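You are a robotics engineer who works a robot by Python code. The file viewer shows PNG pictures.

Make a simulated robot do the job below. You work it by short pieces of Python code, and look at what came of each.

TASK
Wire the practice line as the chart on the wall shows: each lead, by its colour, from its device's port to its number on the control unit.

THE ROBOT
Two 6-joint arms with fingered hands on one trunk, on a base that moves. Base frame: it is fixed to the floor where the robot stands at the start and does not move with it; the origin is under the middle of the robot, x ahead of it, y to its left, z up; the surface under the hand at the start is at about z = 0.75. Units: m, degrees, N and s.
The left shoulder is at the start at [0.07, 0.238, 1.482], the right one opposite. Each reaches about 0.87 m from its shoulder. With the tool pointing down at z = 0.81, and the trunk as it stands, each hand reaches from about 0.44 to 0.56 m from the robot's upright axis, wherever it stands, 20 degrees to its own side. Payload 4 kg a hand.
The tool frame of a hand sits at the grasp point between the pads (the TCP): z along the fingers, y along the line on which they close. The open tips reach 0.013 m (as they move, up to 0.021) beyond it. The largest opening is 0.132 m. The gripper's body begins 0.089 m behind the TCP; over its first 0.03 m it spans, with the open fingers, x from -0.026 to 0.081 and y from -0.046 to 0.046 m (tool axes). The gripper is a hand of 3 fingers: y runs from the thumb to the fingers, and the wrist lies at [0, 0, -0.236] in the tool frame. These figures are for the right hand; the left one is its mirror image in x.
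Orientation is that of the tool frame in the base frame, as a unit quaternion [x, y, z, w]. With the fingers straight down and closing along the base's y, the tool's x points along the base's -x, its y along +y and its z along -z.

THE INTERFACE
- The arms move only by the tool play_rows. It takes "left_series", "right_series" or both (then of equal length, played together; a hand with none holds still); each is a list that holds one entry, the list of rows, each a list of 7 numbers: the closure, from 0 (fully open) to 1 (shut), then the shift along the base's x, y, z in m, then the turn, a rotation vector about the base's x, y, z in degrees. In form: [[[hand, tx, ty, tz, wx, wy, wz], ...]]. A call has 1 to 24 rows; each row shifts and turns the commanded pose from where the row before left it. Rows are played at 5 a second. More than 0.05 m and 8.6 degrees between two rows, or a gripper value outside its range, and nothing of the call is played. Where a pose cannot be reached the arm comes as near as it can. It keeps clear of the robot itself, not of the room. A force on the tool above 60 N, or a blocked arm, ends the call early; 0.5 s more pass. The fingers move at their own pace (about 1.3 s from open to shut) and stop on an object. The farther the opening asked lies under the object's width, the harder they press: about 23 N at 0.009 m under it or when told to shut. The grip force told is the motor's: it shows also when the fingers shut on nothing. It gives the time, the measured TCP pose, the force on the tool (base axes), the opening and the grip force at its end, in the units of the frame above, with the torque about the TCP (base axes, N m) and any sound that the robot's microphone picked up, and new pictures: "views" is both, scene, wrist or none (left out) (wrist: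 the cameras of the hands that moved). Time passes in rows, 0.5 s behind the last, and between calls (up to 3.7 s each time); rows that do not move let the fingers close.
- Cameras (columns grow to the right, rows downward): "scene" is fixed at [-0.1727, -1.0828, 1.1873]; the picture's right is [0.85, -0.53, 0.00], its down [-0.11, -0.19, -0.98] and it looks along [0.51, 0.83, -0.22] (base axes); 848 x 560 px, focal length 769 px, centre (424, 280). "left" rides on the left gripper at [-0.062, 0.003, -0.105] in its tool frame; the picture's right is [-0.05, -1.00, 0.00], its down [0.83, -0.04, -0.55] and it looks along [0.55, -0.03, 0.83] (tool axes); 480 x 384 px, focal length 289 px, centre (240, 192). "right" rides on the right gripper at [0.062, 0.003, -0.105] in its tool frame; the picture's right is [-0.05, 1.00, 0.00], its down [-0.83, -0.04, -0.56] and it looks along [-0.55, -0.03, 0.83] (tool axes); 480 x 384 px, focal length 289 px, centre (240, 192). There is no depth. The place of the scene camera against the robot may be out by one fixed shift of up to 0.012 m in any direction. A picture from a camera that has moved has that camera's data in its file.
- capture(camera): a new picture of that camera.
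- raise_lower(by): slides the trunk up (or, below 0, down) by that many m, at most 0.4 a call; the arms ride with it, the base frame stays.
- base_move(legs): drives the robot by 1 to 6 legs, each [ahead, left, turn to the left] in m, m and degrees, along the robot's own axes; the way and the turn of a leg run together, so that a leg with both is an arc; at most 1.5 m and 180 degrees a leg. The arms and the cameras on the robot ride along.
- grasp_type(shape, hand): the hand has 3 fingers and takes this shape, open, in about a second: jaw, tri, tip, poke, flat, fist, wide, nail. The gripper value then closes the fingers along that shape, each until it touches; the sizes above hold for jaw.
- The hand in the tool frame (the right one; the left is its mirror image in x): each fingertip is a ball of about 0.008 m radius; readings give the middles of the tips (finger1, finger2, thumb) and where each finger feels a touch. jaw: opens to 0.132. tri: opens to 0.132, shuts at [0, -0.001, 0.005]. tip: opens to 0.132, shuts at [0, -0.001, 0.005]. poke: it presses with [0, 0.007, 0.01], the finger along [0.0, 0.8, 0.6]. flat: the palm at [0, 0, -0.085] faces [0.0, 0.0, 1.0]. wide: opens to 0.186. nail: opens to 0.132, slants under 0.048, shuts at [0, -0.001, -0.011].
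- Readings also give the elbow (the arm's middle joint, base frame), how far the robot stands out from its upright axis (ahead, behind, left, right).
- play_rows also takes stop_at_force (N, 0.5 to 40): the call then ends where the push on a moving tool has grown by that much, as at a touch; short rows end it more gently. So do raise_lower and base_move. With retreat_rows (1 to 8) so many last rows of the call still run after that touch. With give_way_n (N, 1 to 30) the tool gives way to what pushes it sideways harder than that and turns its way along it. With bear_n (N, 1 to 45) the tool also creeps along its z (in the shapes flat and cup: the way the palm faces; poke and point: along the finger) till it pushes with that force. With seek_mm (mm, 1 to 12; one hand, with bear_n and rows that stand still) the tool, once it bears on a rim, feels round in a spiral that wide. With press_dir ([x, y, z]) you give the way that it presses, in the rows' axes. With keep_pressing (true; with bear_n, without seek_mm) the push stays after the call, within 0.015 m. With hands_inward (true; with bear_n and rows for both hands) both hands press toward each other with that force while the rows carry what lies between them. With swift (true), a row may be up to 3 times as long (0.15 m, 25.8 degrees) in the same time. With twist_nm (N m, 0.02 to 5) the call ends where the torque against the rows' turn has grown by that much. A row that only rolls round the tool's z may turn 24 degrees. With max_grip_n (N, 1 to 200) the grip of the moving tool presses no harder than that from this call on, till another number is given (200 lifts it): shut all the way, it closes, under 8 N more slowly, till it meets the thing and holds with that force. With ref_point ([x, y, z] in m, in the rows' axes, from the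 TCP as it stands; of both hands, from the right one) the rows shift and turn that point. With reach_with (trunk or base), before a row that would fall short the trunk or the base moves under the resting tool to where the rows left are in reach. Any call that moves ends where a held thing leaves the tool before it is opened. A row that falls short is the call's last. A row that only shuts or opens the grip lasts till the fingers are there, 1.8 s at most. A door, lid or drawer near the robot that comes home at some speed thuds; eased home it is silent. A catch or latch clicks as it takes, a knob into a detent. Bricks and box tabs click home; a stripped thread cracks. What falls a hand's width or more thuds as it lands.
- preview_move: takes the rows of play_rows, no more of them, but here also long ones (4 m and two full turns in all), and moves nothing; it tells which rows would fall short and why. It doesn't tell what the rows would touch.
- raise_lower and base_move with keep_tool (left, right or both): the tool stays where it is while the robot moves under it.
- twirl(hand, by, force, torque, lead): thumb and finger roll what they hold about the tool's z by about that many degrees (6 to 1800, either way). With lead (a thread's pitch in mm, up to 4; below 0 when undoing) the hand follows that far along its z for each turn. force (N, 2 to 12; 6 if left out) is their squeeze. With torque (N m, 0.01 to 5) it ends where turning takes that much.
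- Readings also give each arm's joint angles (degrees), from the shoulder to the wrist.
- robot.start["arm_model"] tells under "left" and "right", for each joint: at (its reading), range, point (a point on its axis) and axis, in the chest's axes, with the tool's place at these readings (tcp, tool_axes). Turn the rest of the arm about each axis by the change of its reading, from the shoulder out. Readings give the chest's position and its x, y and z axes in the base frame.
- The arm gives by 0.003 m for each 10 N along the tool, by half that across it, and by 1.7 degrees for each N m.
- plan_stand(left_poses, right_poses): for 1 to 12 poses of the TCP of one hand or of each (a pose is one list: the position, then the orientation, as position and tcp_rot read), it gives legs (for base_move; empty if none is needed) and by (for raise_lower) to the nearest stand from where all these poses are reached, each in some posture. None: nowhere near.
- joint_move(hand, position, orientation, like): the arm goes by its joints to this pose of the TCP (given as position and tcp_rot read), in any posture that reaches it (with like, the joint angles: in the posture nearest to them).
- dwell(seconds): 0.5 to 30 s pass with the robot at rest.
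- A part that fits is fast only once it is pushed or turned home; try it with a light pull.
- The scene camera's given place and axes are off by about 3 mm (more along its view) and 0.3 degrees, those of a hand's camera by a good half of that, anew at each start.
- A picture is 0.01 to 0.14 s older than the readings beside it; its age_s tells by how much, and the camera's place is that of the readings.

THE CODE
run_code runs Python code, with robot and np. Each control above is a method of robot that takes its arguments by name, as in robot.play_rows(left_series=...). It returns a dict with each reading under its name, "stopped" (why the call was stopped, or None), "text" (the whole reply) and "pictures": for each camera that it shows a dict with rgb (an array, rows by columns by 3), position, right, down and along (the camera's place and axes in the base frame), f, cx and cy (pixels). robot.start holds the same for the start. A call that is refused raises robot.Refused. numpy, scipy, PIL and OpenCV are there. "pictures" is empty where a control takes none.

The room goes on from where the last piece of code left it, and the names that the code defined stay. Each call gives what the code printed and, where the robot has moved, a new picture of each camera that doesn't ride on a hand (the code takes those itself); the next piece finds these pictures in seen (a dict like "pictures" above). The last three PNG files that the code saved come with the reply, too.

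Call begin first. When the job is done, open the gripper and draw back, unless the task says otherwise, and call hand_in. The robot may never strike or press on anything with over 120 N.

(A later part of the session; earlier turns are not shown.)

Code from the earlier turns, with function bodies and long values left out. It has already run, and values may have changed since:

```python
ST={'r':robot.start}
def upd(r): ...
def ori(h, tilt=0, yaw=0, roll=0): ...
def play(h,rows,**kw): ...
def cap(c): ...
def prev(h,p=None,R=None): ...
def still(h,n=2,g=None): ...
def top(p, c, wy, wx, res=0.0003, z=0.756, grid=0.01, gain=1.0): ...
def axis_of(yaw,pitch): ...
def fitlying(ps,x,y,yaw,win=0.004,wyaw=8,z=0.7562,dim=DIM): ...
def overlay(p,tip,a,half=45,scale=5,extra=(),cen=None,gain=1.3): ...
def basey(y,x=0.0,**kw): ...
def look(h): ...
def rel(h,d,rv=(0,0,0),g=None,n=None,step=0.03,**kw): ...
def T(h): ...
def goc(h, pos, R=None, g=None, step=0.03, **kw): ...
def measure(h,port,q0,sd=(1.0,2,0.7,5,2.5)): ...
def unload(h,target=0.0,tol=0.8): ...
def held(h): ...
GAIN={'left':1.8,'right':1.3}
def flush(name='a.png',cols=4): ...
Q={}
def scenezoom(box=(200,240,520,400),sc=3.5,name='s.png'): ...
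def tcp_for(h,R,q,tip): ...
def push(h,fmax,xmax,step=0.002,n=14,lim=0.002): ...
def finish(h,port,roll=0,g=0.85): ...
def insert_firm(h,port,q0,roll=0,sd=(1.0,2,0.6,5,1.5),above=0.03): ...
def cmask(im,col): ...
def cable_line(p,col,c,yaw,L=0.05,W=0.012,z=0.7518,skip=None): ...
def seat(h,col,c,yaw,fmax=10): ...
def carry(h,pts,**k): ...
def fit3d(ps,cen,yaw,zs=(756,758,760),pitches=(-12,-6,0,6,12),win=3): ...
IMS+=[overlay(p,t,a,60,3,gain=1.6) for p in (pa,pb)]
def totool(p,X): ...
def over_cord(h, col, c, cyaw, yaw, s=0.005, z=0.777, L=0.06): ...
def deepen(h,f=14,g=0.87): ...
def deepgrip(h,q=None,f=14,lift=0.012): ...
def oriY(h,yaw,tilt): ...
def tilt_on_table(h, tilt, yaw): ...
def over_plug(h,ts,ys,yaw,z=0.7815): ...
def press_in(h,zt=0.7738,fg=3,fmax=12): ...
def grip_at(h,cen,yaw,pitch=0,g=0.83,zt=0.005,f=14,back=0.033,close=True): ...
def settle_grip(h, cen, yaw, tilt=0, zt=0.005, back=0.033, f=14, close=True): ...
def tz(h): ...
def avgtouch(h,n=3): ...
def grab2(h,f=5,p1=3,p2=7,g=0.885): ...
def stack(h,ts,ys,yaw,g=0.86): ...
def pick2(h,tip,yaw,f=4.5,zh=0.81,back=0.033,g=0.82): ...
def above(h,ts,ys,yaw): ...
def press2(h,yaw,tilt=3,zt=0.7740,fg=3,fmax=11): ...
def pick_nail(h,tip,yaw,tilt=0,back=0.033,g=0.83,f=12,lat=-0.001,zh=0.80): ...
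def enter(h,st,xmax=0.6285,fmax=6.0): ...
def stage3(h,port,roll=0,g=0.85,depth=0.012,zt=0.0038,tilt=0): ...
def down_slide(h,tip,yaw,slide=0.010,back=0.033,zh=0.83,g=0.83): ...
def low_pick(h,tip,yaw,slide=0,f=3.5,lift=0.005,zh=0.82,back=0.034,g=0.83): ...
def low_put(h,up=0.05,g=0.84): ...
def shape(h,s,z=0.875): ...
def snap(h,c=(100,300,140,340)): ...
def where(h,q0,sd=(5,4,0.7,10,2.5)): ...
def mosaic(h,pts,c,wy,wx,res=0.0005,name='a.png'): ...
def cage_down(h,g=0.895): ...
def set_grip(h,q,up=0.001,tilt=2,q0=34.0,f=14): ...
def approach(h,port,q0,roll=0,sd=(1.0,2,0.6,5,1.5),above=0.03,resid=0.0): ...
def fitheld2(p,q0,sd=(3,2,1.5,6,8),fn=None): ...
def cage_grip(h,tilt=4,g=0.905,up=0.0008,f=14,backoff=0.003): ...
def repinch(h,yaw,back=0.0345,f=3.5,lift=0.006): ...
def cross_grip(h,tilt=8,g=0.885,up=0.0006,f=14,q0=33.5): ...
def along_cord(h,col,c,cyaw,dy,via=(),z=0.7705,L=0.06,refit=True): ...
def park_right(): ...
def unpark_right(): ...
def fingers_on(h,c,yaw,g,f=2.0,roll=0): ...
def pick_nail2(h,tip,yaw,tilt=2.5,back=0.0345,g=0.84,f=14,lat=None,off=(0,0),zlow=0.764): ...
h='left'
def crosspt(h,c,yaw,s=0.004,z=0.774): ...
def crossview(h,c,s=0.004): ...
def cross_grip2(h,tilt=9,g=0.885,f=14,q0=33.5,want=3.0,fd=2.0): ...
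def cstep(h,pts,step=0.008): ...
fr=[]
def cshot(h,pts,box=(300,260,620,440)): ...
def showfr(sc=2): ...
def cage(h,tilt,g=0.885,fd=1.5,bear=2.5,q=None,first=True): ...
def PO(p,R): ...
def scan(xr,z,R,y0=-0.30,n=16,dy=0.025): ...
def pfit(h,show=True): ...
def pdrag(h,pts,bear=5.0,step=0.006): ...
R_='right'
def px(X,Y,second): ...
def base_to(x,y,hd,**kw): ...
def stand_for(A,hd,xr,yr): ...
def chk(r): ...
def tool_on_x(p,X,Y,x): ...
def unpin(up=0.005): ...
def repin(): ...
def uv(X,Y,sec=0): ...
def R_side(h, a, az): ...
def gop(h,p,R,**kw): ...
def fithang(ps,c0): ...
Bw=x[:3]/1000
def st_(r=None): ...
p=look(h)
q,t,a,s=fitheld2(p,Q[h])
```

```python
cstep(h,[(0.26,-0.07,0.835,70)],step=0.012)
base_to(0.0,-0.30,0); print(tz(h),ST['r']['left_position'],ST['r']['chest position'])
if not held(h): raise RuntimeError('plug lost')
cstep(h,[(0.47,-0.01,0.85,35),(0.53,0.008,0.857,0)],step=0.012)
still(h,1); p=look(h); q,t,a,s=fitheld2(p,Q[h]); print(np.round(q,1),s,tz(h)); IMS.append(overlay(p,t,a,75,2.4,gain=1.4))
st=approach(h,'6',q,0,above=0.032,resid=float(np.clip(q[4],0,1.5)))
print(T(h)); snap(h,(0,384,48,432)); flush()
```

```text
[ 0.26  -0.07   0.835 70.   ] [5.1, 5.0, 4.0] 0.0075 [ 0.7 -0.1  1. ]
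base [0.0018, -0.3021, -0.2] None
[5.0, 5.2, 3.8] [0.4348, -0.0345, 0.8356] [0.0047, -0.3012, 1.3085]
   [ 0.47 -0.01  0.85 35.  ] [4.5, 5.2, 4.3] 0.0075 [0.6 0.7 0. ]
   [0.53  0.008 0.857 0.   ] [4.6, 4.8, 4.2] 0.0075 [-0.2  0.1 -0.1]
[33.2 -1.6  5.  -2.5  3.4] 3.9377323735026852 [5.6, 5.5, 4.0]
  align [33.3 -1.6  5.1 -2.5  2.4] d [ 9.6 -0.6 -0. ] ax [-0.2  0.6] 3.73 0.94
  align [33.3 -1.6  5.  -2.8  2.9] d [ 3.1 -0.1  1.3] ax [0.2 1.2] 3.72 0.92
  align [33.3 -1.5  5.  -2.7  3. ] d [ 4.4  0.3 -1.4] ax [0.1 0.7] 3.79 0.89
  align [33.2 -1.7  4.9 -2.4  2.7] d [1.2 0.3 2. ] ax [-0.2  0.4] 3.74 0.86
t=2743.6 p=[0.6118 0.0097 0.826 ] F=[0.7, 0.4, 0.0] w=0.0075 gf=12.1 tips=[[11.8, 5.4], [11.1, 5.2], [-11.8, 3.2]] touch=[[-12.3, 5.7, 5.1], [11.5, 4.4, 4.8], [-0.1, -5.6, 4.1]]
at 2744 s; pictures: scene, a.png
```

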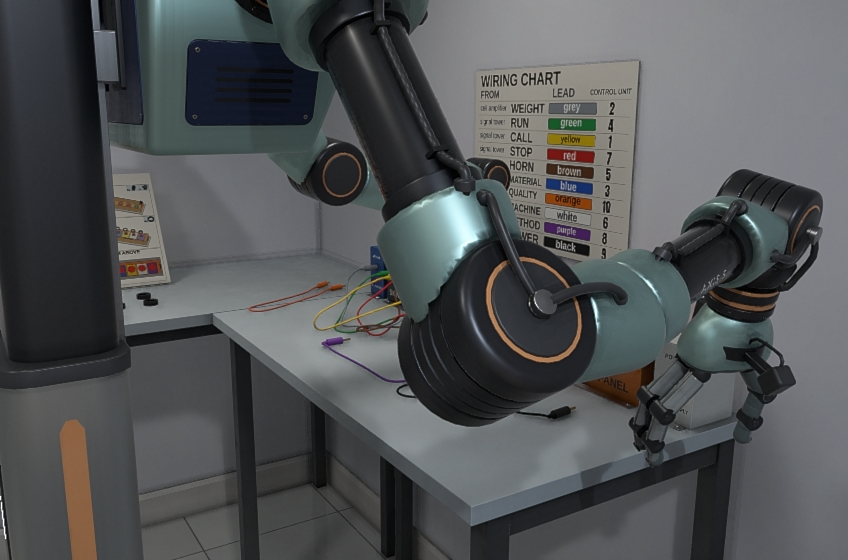

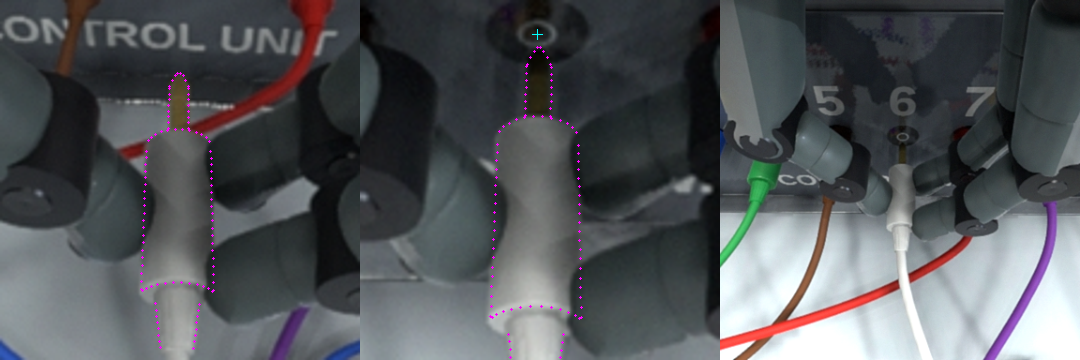

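```python
def align2(h,port,q0,gap=0.003,tol=0.0007,n=5,sd=(1.0,2,0.6,5,1.5),k=0.55):
    for i in range(n):
        still(h,2); p,q,t,a,X,s,sc=measure(h,port,q0,sd); d=X-t
        print('  align',np.round(q,1),'d',np.round(d*1000,1),'X',np.round(X,4),'tcp',np.round(p['tcp'],4),round(s,2),round(float(sc),2))
        if (abs(d[0]-gap)<0.002 and np.hypot(d[1],d[2])<tol) or i==n-1: break
        rel(h,(d-[gap,0,0])*k,step=0.004)
    IMS.append(overlay(p,t,a,60,3,gain=GAIN[h]*0.85,extra=[X])); return p,q,t,a,X
st=align2(h,'6',Q[h]); flush()
```

```text
  align [33.2 -1.7  4.9 -2.4  2.8] d [ 3.5  0.1 -0.5] X [0.65   0.0121 0.821 ] tcp [0.6135 0.0104 0.8261] 3.78 0.92
at 2744 s; pictures: scene, a.png
```

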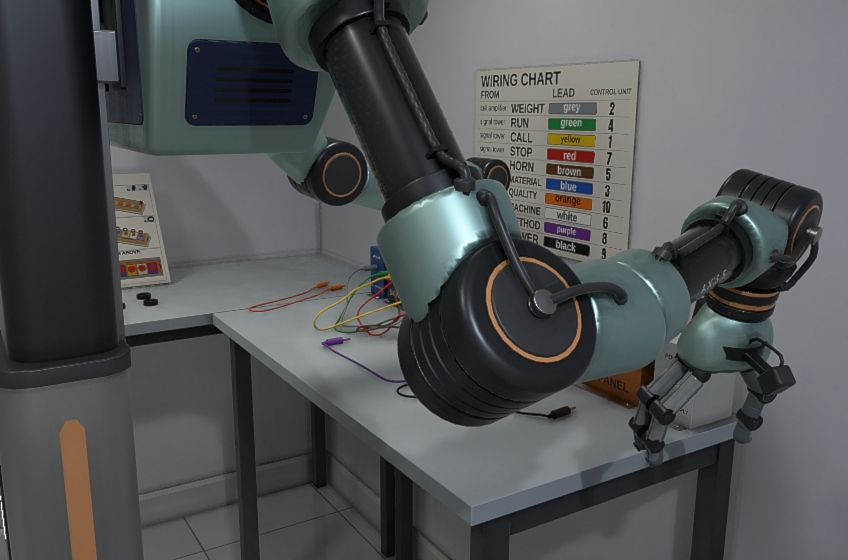

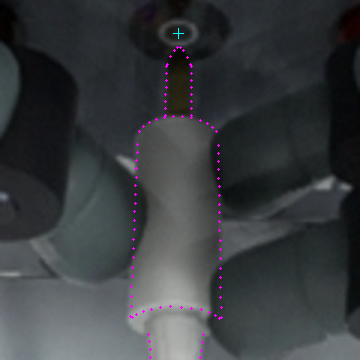

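```python
sn,dep=enter(h,st,xmax=0.6268,fmax=5.5); print(sn,dep)
f=unload(h,0,1.0); print(f,T(h)); p,q,t,a=where(h,Q[h]); print(t)
flush()
```

```text
push [-0.44 -0.12  0.34] 0.6196 12.1 
   push [-0.52  0.36  0.53] 0.6214 12.1 
   push [-1.85  0.18  0.36] 0.6234 11.7 
   push [-3.95  0.56  0.11] 0.625 12.1 
   push [-2.79  0.2  -0.11] 0.6278 11.4 
  depth 9.9
  in hand [33.1 -1.8  4.6 -2.1 -0.9]
False 0.009869599070550588
[-0.06 -0.37 -0.2 ] t=2751.9 p=[0.6272 0.0114 0.8257] F=[-0.06, -0.37, -0.2] w=0.0079 gf=12.5 tips=[[11.8, 5.4], [11.1, 5.2], [-13.1, 4.3]] touch=[[-12.1, 5.2, 4.7], [10.7, 6.4, 3.9], [0.1, -6.2, 4.1]]
  where [33.4 -2.1  4.9 -2.4  3.7] 3.52 [0.6266 0.0114 0.8255]
[0.6599 0.0134 0.8214]
at 2752 s; pictures: scene, a.png
```

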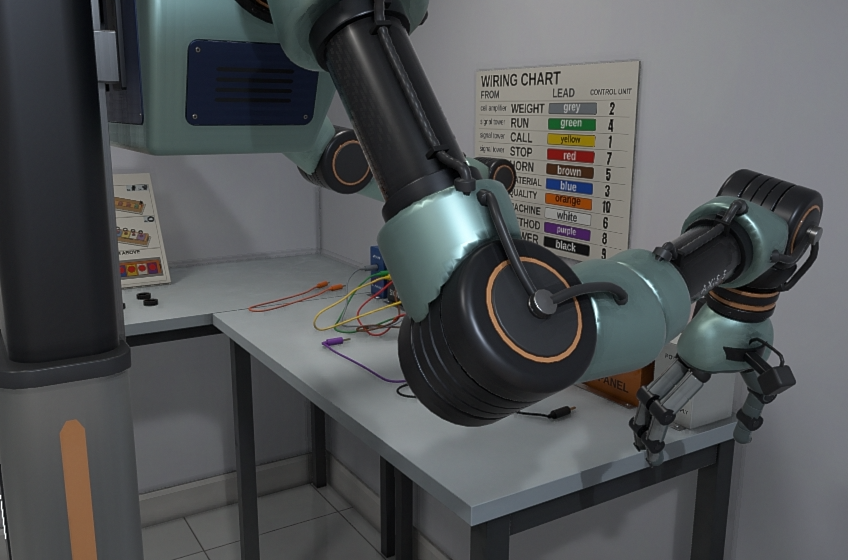

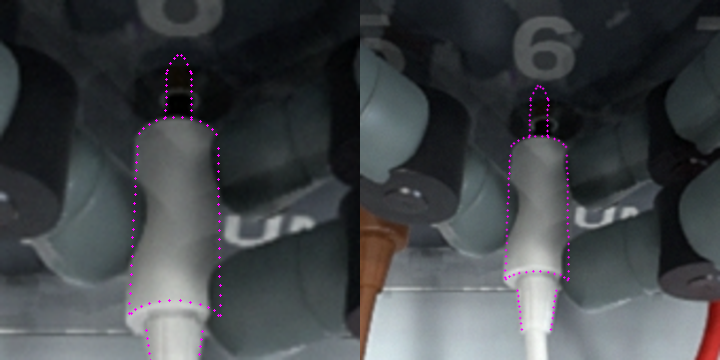

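```python
sn,f,x=push(h,5.5,0.6282,step=0.0015,n=3); f=unload(h,0,1.0); p,q,t,a=where(h,Q[h]); dep=t[0]-0.65; print(t)
sn=stage3(h,'6',0,g=0.882,depth=float(np.clip(dep,0.010,0.013)),zt=0.0052,tilt=3); print(sn)
if sn: finish(h,'6',0,g=0.882)
flush()
```

```text
push [1.26 0.07 0.38] 0.6272 12.1 
   push [-2.46  0.37  0.49] 0.6276 12.2 
   push [-3.02 -0.18  1.11] 0.6271 12.2 
  where [33.  -2.1  4.8 -2.8  3.5] 3.49 [0.628  0.0093 0.8262]
[0.6609 0.0115 0.822 ]
  regrip [38.5 -0.8  3.7  0.5 -1.5] 3.7 tcp [0.6208 0.0117 0.8255] e [-1.4  1.2  1. ]
  regrip [39.8 -1.3  3.2  0.7 -1.5] 3.71 tcp [0.6199 0.0106 0.8251] e [-0.5  0.7  0.7]
   t=2765.7 p=[0.6189 0.0099 0.8234] F=[0.07, 0.81, 1.86] w=0.0048 gf=20.2 tips=[[10.0, 5.5], [12.1, 6.2], [-11.0, 4.3]] touch=[[-11.2, 5.1, 5.2], [10.8, 7.5, 4.4], [0.2, -5.1, 3.7]]
   push [-2.92 -0.32  0.79] 0.6192 20.0 
   push [-5.25  0.68  1.02] 0.6189 19.7 
   push [-7.73  0.16  0.98] 0.6193 20.1 
   push [-10.33   0.58   1.1 ] 0.6214 20.1 
   push [-12.63   0.04   2.43] 0.6205 20.0 
   push [-15.04  -0.5    2.77] 0.6225 19.6 
   push [-12.45   0.24   1.92] 0.6273 20.3 ['heard: snap']
  SNAP, seated [-17.46   0.02   3.68] [0.6277 0.0098 0.8238]
True
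  final depth/yaw/pitch [20.  -0.5  7.2] 4.49
at 2780 s; pictures: scene, a.png
```

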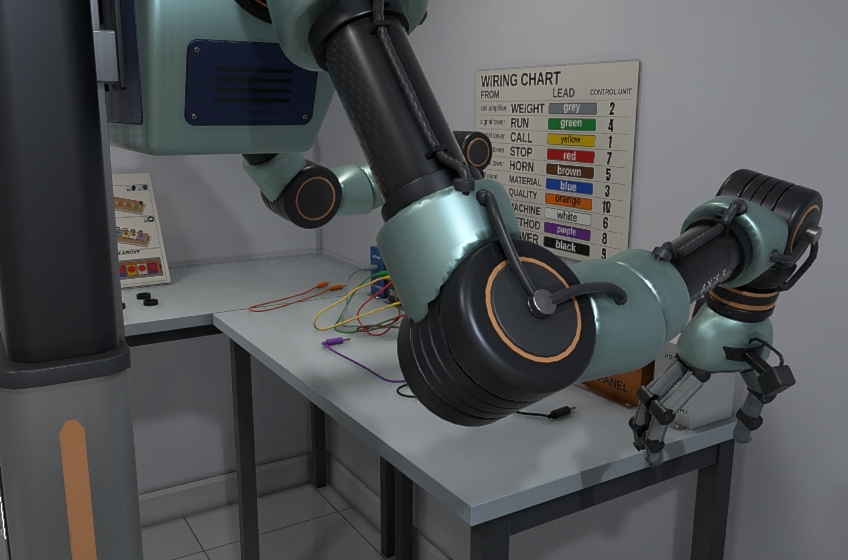

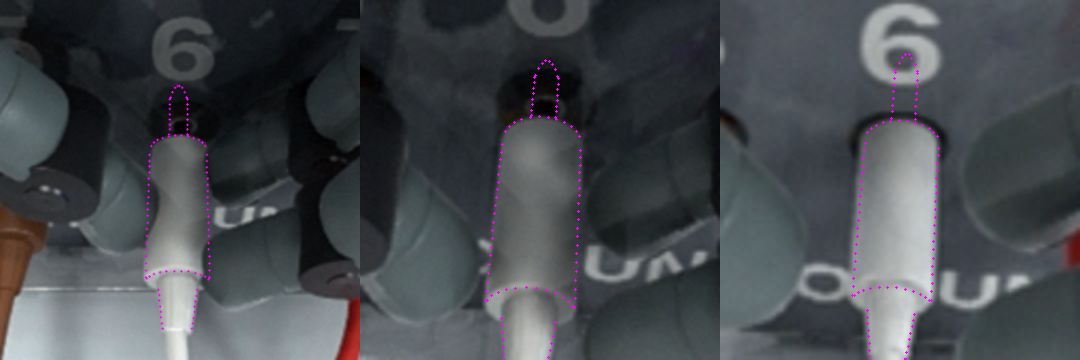

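```python
goc(h,[0.55,0.02,0.89],ori(h,0,0),g=0.5); goc(h,[0.48,0.04,0.885],ori(h,0,0))
gop(R_,[0.47,-0.68,0.885],ori(R_,0,0),g=0.2)
ps=mosaic(h,[(0.42,-0.04,0.875),(0.40,0.06,0.875),(0.40,0.15,0.87)],(0.45,0.05),0.44,0.34,res=0.0005,name='b.png')
goc(h,[0.48,0.05,0.89],ori(h,0,0))
basey(-0.06)
h='right'
ps=mosaic(h,[(0.42,-0.40,0.875),(0.42,-0.28,0.875),(0.52,-0.27,0.89),(0.52,-0.37,0.885)],(0.47,-0.28),0.40,0.36,res=0.00045,name='a.png')
park_right(); scenezoom((300,260,720,470),2.6)
```

```text
at [0.4712, -0.6799, 0.8846] [13.0, 27.2, 0.0, 98.1, 28.4, -110.3, -86.0] None
base [-0.0011, -0.0571, 0.2] None
right p [ 0.4395 -0.6765  0.9613] F [-0.6, 0.3, -0.7] T [-0.01, 0.01, 0.0] w 0.0535 gf 0.0 J [15.4, 61.7, 0.0, 75.0, 58.9, -98.0, -68.3]
at 2804 s; pictures: scene, b.png, a.png, s.png
```

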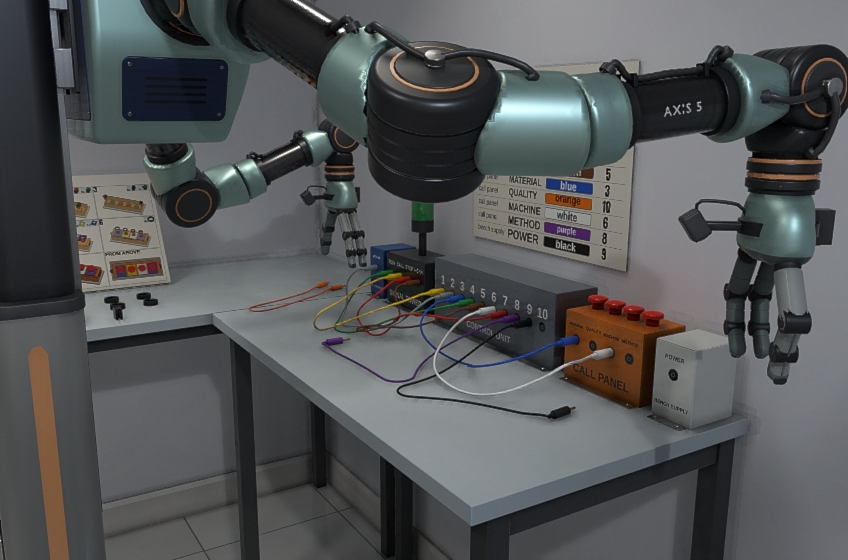

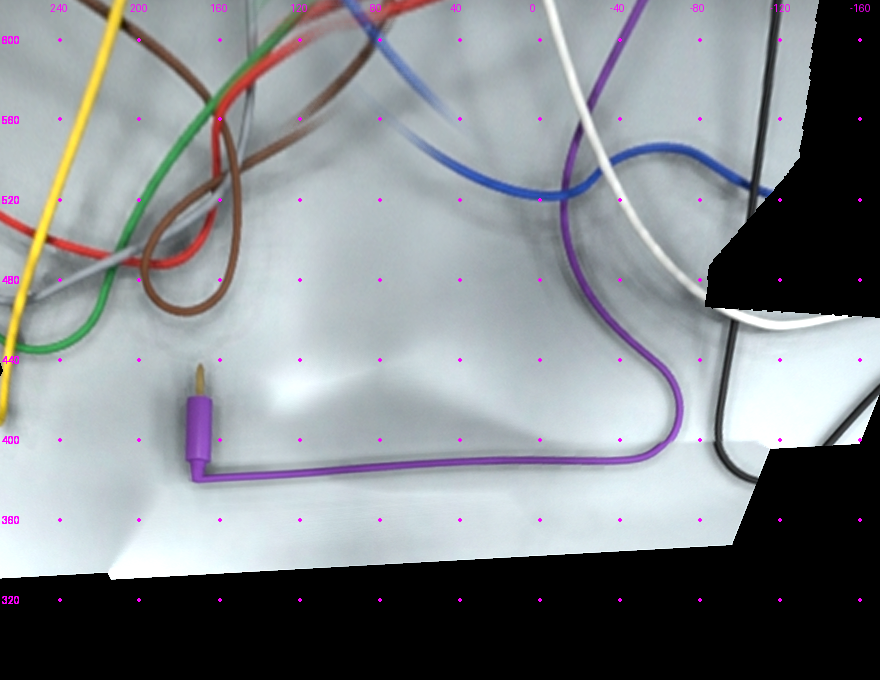

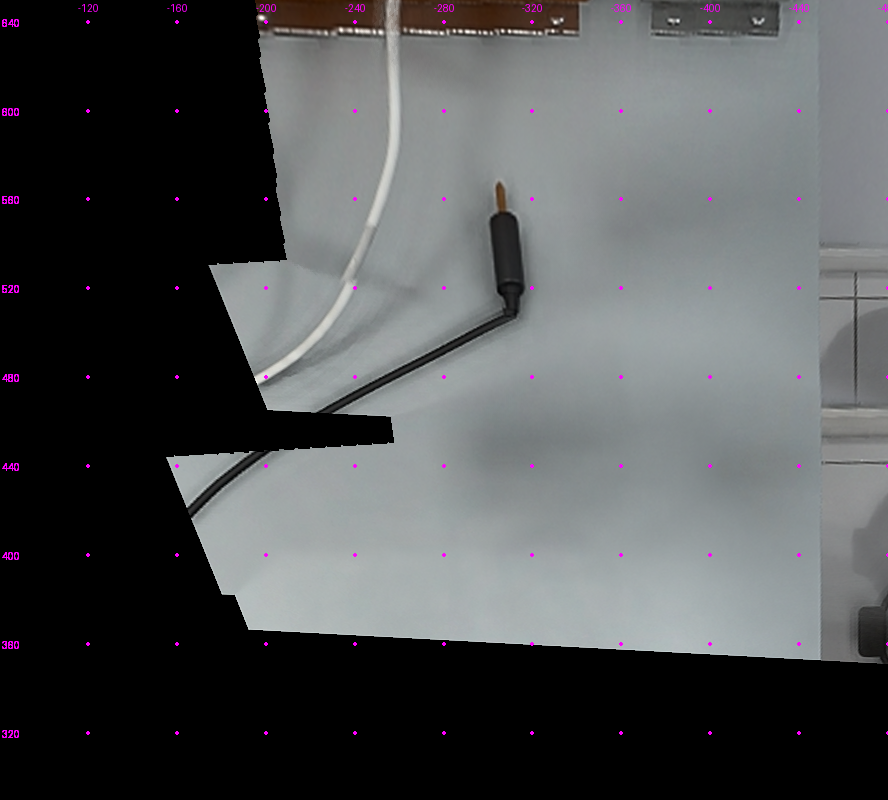

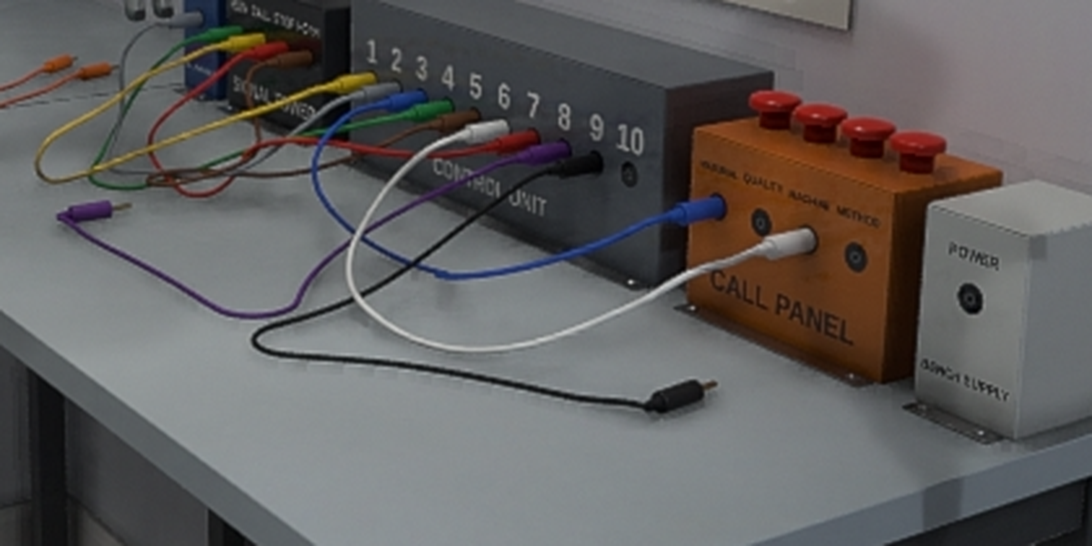

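```python
unpark_right()
goc(h,[0.53,-0.33,0.87],ori(h,0,6),g=0.8)
tip,yaw=low_pick(h,np.array([0.568,-0.3053,0.7562]),6,lift=0.004,g=0.85,zh=0.83)
carry(h,[(0.533,-0.345,0.768,0),(0.528,-0.378,0.768,-12)],step=0.006)
low_put(h,up=0.03); still(h,1)
p=look(h); t,y,s=fitlying([p],0.561,-0.385,-12,win=0.008,wyaw=16); print(t,y,s); IMS.append(overlay(p,t,axis_of(y,0),130,2.4,gain=GAIN[h])); flush()
```

```text
hover fit [ 0.5637 -0.3064  0.7562] 6.2 5.6
fit [ 0.5654 -0.3049  0.7562] 6.4 4.89 corr [ 0.2 -0.9]
held True [34.1  0.3  8.  -0.  -0.1] 5.25 [8.1, 7.9, 7.7] 0.0073 [ 0.5306 -0.3107  0.7665]
[ 0.5604 -0.3842  0.7562] -12.096332392680294 5.015737056732178
at 2828 s; pictures: scene, a.png
```

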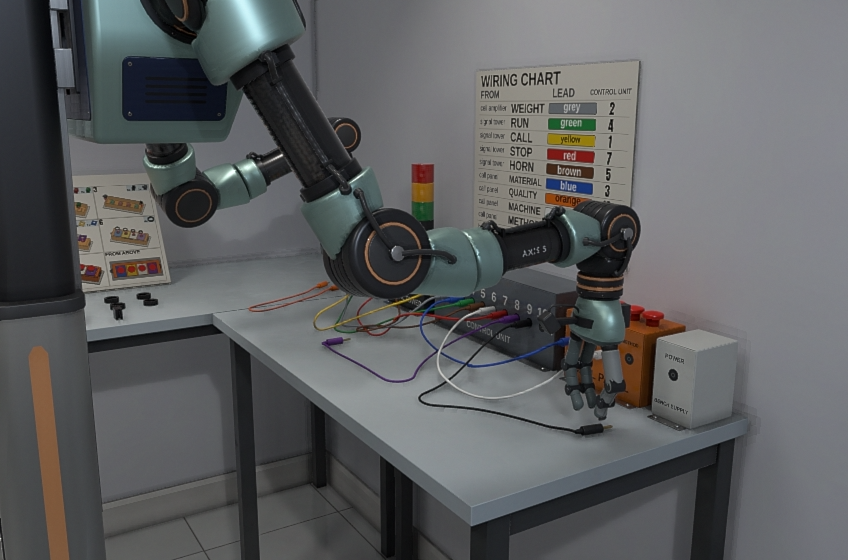

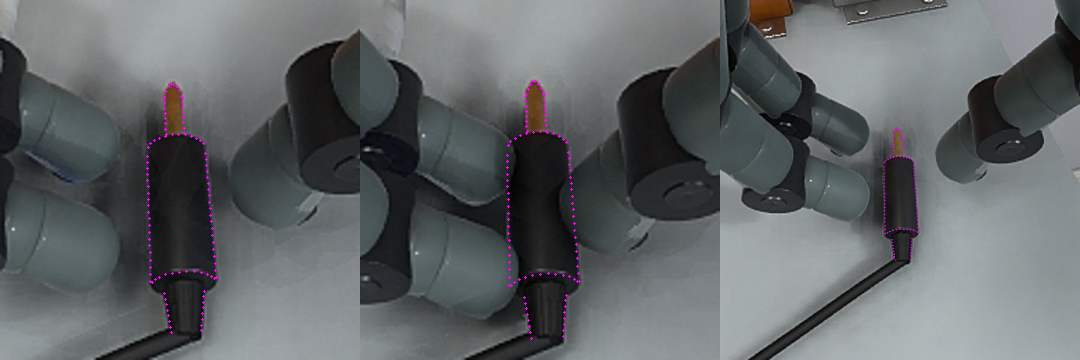

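```python
shape(h,'nail'); play(h,[[0.84,0,0,0,0,0,0]]*5)
try:
    q=pick_nail2(h,t,y,back=0.035)
    cstep(h,[(0.55,-0.39,0.79,-8),(0.585,-0.40,0.815,0)],step=0.01); still(h,1)
    p=look(h); q,t,a,s=fitheld2(p,Q[h]); print(np.round(q,1),s,tz(h)); IMS.append(overlay(p,t,a,85,2.4,gain=GAIN[h]))
    st=approach(h,'POWER',q,0,above=0.006,resid=float(np.clip(q[4],0,1.5))); st=align2(h,'POWER',Q[h]); snap(h,(0,384,48,432))
finally: flush()
```

```text
fit [ 0.5612 -0.3844  0.7562] -12.1 4.5
  down [ 0.5272 -0.3785  0.7471] t=2843.0 p=[ 0.5272 -0.3794  0.7467] F=[1.4, 0.3, 1.7] w=0.0216 gf=0.0 tips=[[18.1, -11.0], [18.9, -10.4], [-19.8, -12.5]] touch=[[0.0153, 0.014, -0.0039], None, None]
held True [ 33.4   0.5 -10.1  -1.6  -2. ] 5.18 (array([-11.2, -11.2, -12.4]), np.float64(8.5))
   [ 0.55 -0.39  0.79 -8.  ] [-10.8, -11.5, -12.3] 0.0077 [-0.1  0.4  0. ]
   [ 0.585 -0.4    0.815  0.   ] [-10.7, -10.5, -11.8] 0.0077 [-0.4  0.9  0.3]
[ 32.5   0.3 -11.2  -1.2  -2.2] 5.467390565683119 [-11.2, -10.7, -11.6]
  align [ 32.5   0.3 -11.3  -0.9  -2.4] d [ 9.3 -1.2  2.4] ax [0.5 0.2] 5.23 0.84
  align [ 32.4   0.3 -11.3  -0.8  -2.9] d [4.3 0.5 0.2] ax [ 0.6 -0.4] 5.04 0.83
  align [ 32.1   0.1 -11.2  -0.1  -5.2] d [4.8 0.2 1.8] X [ 0.65   -0.4036  0.8207] tcp [ 0.6137 -0.4046  0.8093] 5.05 0.81
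  align [ 32.2  -0.1 -11.1  -0.4  -4.5] d [2.9 0.5 1.2] X [ 0.65  -0.404  0.823] tcp [ 0.6155 -0.4048  0.8119] 5.0 0.79
  align [ 31.9  -0.  -11.2  -0.5  -4. ] d [ 4.   0.8 -0.4] X [ 0.65   -0.4051  0.8204] tcp [ 0.6146 -0.4063  0.8105] 5.02 0.8
  align [ 32.2   0.  -10.9  -0.6  -4.1] d [ 3.7  0.2 -0.3] X [ 0.65   -0.4043  0.8194] tcp [ 0.6146 -0.4049  0.8098] 5.1 0.78
at 2857 s; pictures: scene, a.png
```

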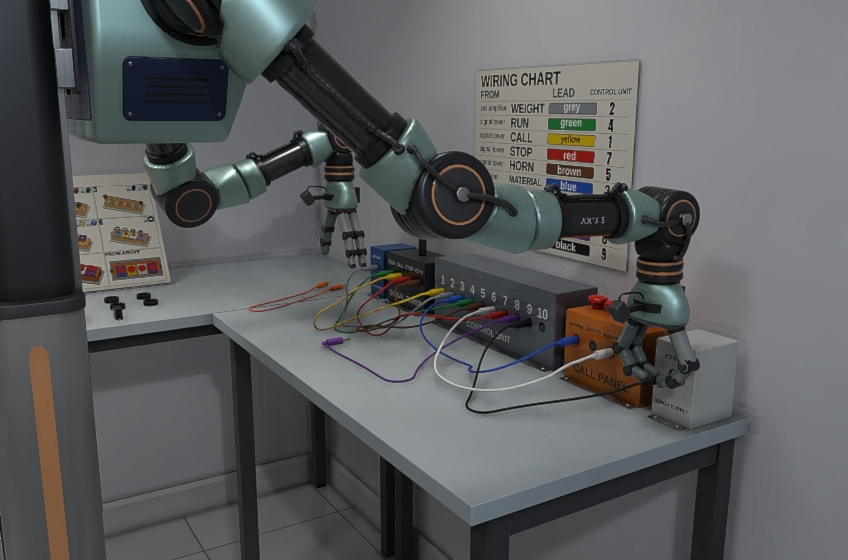

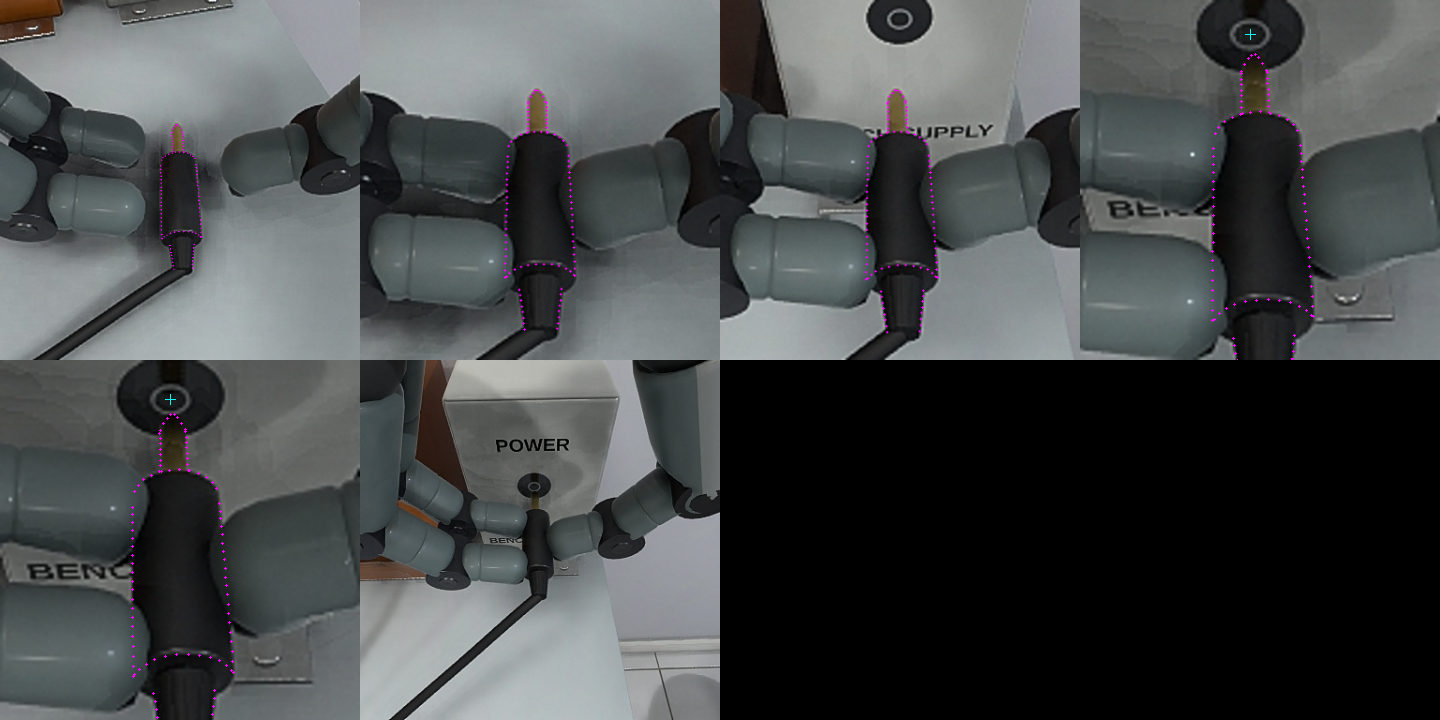

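```python
sn,dep=enter(h,st,xmax=0.628,fmax=5.5); print(sn,dep)
f=unload(h,0,1.0); print(f,T(h)); p,q,t,a=where(h,Q[h]); print(t)
flush()
```

```text
push [-0.43  0.25 -0.25] 0.6211 13.7 
   push [-1.52 -0.03 -0.34] 0.6232 13.6 
   push [-3.68  0.17  0.29] 0.6244 13.8 
   push [-3.47 -0.21  0.16] 0.6264 14.1 
   push [-2.41 -0.11  0.06] 0.629 14.1 
  depth 11.3
  in hand [ 31.2   0.3 -11.6  -1.3  -6. ]
False 0.010339955707876762
[0.35 0.42 0.03] t=2867.2 p=[ 0.6287 -0.4048  0.8108] F=[0.35, 0.42, 0.03] w=0.0072 gf=13.6 tips=[[10.7, -11.7], [10.1, -10.5], [-12.8, -13.2]] touch=[[11.9, 4.5, -11.0], [-11.4, 5.0, -10.2], [0.4, -6.9, -11.2]]
  where [ 31.9   0.4 -11.3  -0.8  -4.2] 4.24 [ 0.6293 -0.4029  0.81  ]
[ 0.6607 -0.4022  0.8202]
at 2867 s; pictures: scene, a.png
```

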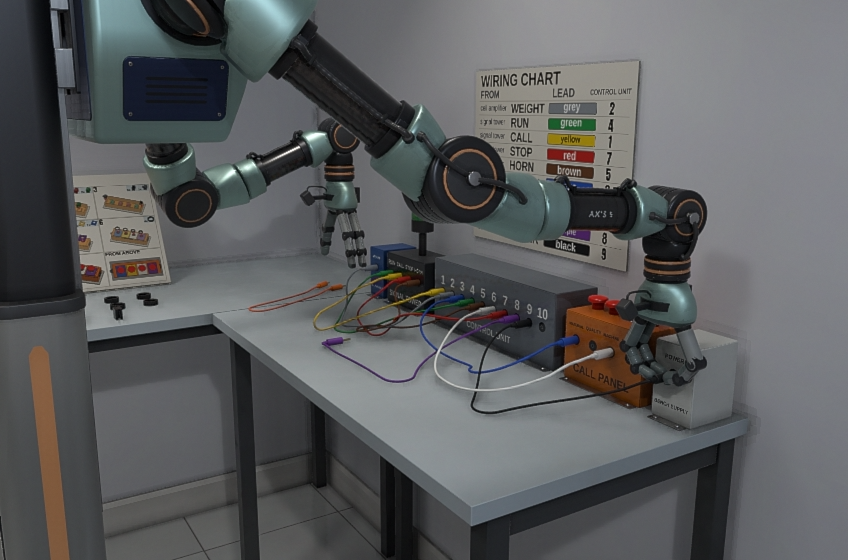

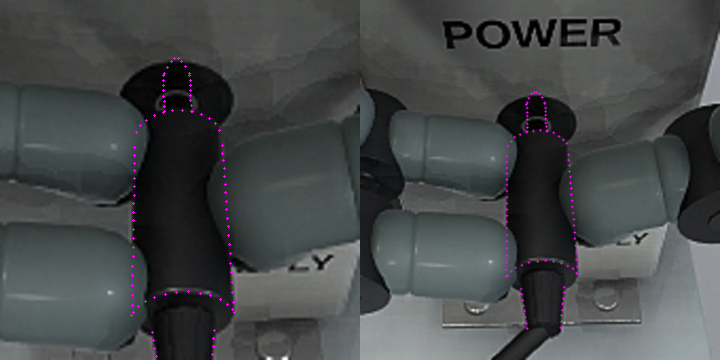

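```python
sn=stage3(h,'POWER',0,g=0.86,depth=0.011,zt=-0.0108,tilt=3.5); print(sn)
if sn: finish(h,'POWER',0,g=0.86)
flush()
```

```text
regrip [ 38.9   1.  -11.5   1.1  -3.1] 5.01 tcp [ 0.6211 -0.4055  0.8072] e [ 1.1 -0.  -1.2]
  regrip [ 39.9   1.  -10.6   1.   -3.3] 5.08 tcp [ 0.6201 -0.4044  0.8108] e [0.4 0.  2.4]
  regrip [ 40.2   1.4 -12.3   1.1  -3.1] 5.05 tcp [ 0.6211 -0.4055  0.8091] e [0.2 0.4 0.7]
   t=2874.0 p=[ 0.6196 -0.405   0.8097] F=[-0.17, 0.34, 0.26] w=0.0071 gf=15.8 tips=[[9.1, -11.7], [12.3, -10.7], [-11.8, -13.0]] touch=[[9.6, 3.5, -11.2], [-11.8, 6.1, -11.5], [-0.2, -6.4, -13.7]]
   push [-2.88  0.55  0.23] 0.62 19.5 
   push [-5.81  0.82  0.86] 0.6221 20.7 
   push [-8.88 -0.59  1.05] 0.622 19.8 
   push [-9.54 -0.36  0.28] 0.6223 20.1 
   push [-11.94   0.4    0.94] 0.6238 20.1 
   push [-15.13   0.18   2.54] 0.6231 19.4 
   push [-12.78  -0.06   1.49] 0.6278 19.9 ['heard: snap']
  SNAP, seated [-17.2    0.42   2.18] [ 0.6279 -0.4045  0.8086]
True
  final depth/yaw/pitch [21.5  0.3  7.2] 5.5
at 2889 s; pictures: scene, a.png
```

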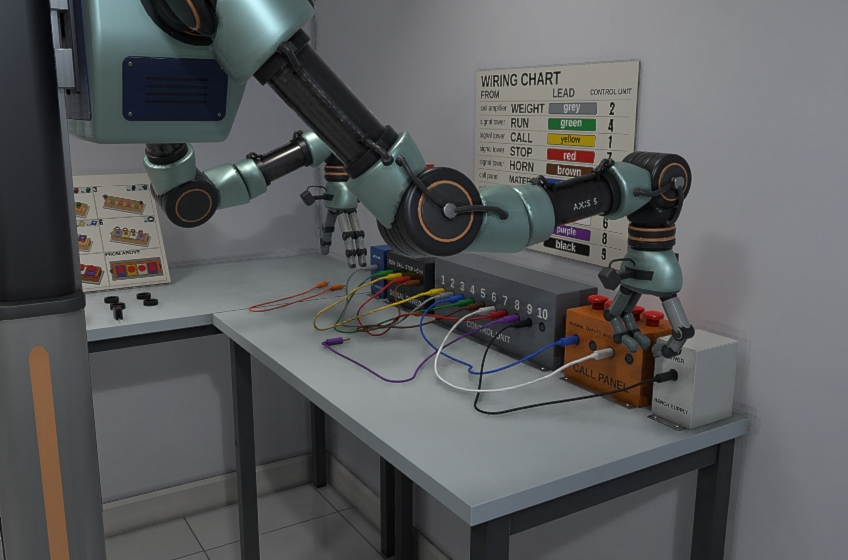

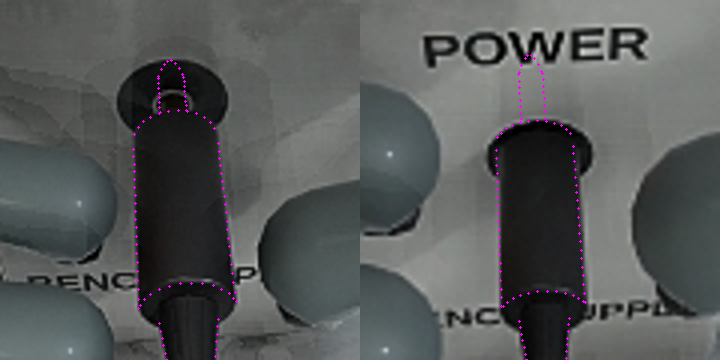

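```python
goc(h,[0.52,-0.43,0.885],ori(h,0,0)); shape(h,'jaw'); park_right()
h='left'
basey(0.16)
ps=mosaic(h,[(0.36,0.42,0.86),(0.36,0.54,0.86),(0.37,0.66,0.86),(0.50,0.60,0.885),(0.50,0.50,0.89)],(0.46,0.54),0.52,0.44,res=0.00055,name='a.png')
scenezoom((60,230,460,400),2.8)
```

```text
right p [ 0.4395 -0.6764  0.9602] F [-0.8, -0.3, 0.3] T [0.01, 0.0, 0.01] w 0.0527 gf 0.1 J [15.5, 61.6, 0.0, 74.8, 58.8, -97.9, -69.1]
base [0.0016, 0.1604, -0.3] None
at 2908 s; pictures: scene, a.png, s.png
```

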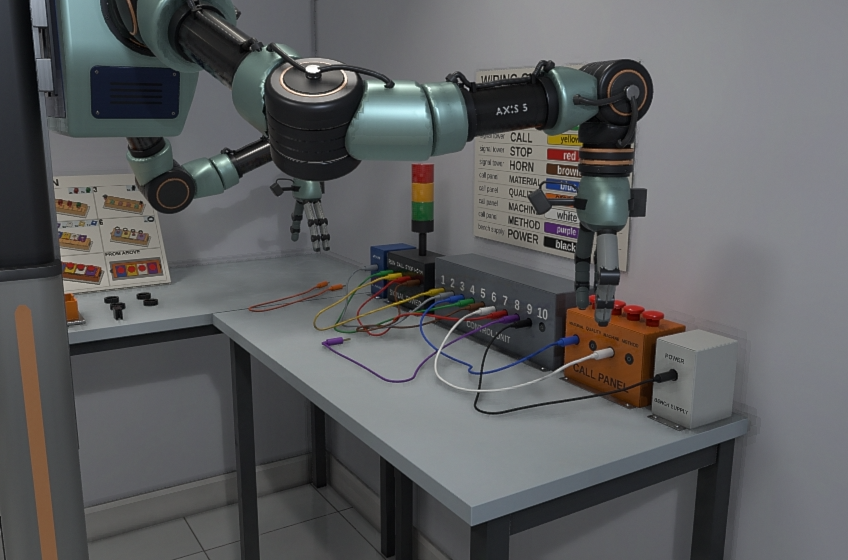

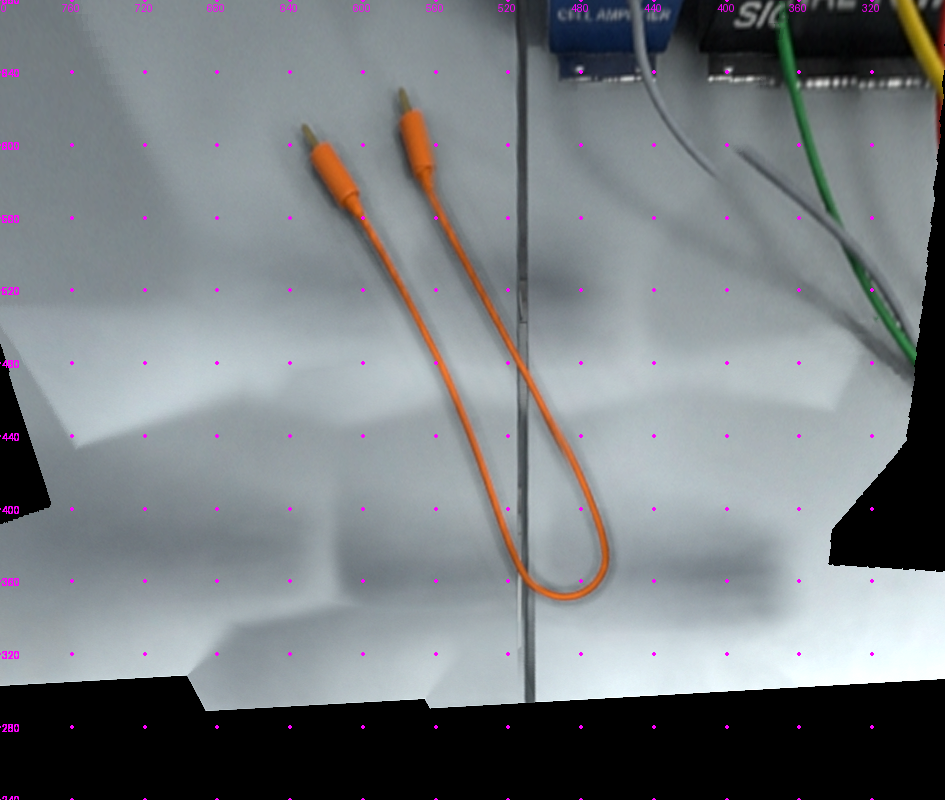

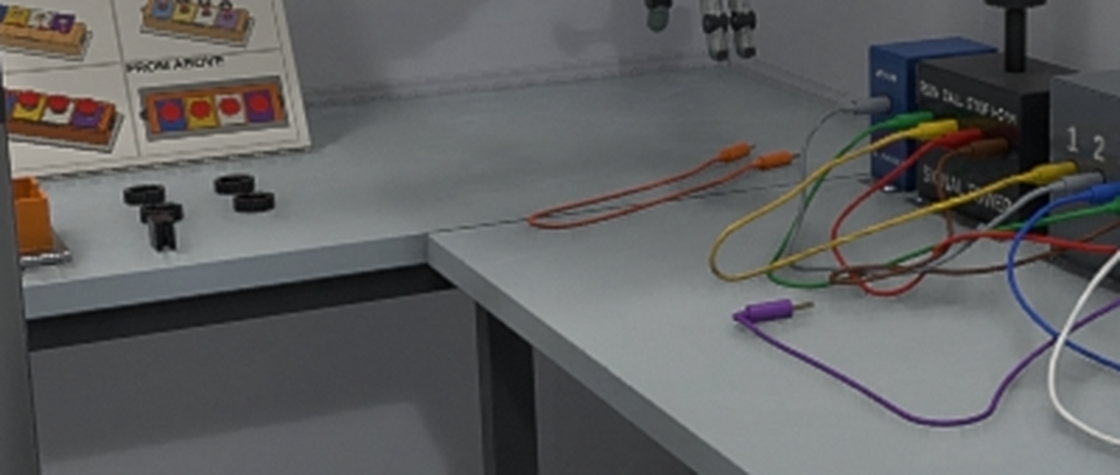

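```python
goc(h,[0.56,0.60,0.87],ori(h,0,33),g=0.8)
tip,yaw=low_pick(h,np.array([0.611,0.631,0.7562]),33,lift=0.004,g=0.85,zh=0.83)
try:
    cshot(h,[(0.54,0.665,0.768,48),(0.48,0.71,0.768,63),(0.42,0.735,0.768,78),(0.365,0.74,0.768,88)],box=(150,240,420,360))
    low_put(h,up=0.04)
finally:
    showfr(2.2)
p=look(h); IMS.append(top(p,(0.38,0.70),0.3,0.3,0.0008,gain=1.5,grid=0.04)); flush()
```

```text
hover fit [0.6094 0.6317 0.7562] 32.2 6.11
fit [0.608  0.6324 0.7562] 32.1 5.66 corr [0.6 1.7]
held True [32.7 -1.6  7.9  0.   1.3] 5.42 [8.1, 7.8, 6.4] 0.0081 [0.5812 0.6141 0.7668]
   [ 0.54   0.665  0.768 48.   ] [8.0, 6.9, 6.7] 0.0086 [0.7 0.3 1.1]
   [ 0.48   0.71   0.768 63.   ] [7.5, 7.1, 7.1] 0.0072 [ 1.5 -0.1  0.3]
   [ 0.42   0.735  0.768 78.   ] [7.0, 7.5, 7.1] 0.008 [0.3 0.3 0.6]
   [ 0.365  0.74   0.768 88.   ] [6.2, 7.2, 6.9] 0.0078 [ 0.  -0.1  0.2]
at 2936 s; pictures: scene, s.png, a.png
```

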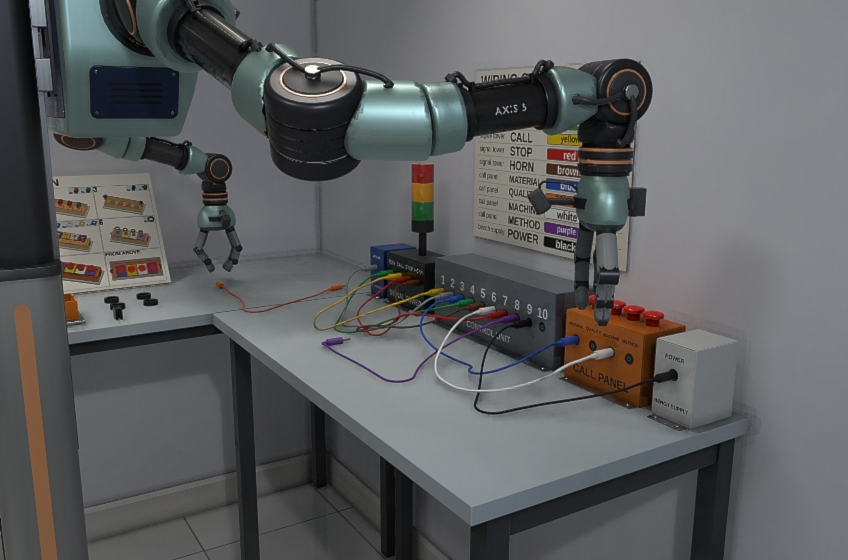

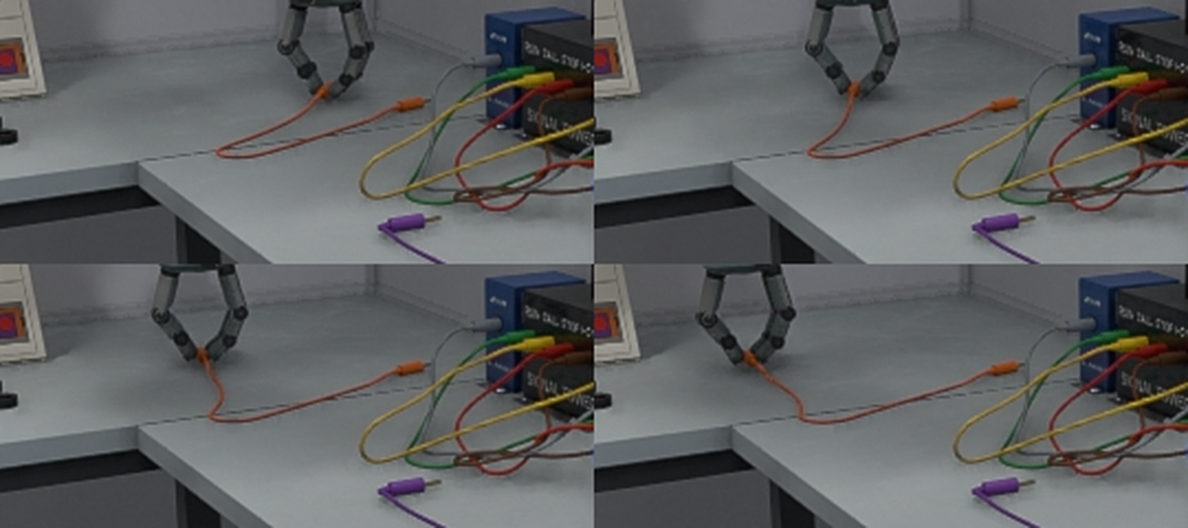

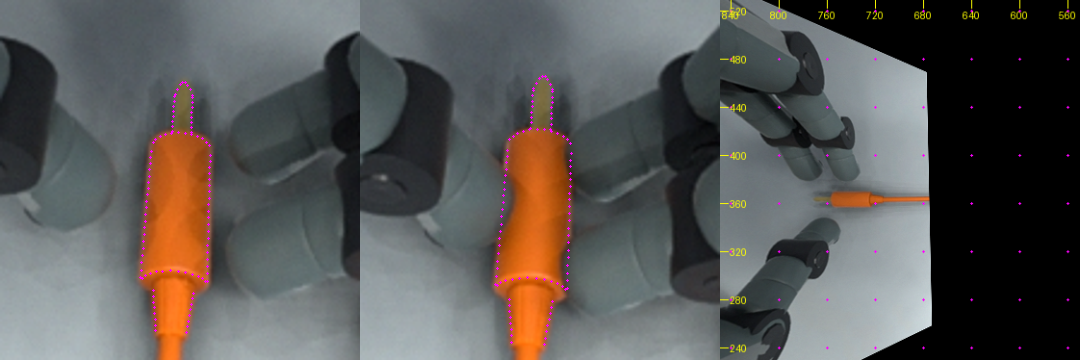

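```python
goc(h,[0.45,0.64,0.875],ori(h,0,45)); goc(h,[0.56,0.57,0.875],ori(h,0,14))
shape(h,'nail'); play(h,[[0.84,0,0,0,0,0,0]]*5)
prev(h,np.array([0.597,0.571,0.743]),ori(h,2.5,14))
goc(h,[0.595,0.571,0.83],ori(h,0,14)); still(h,1)
p=look(h); t,y,s=fitlying([p],0.631,0.579,14,win=0.010,wyaw=12); print(t,y,s,p['tcp']); IMS.append(overlay(p,t,axis_of(y,0),130,2.4,gain=1.5)); flush()
```

```text
every row is in reach
left fingertips at the last pose, as now bent (base frame): [[0.589, 0.551, 0.753], [0.613, 0.556, 0.754], [0.592, 0.591, 0.754]]
[0.6293 0.5775 0.7562] 17.036307586177823 6.002388954162598 [0.5946 0.57   0.8306]
at 2945 s; pictures: scene, a.png
```

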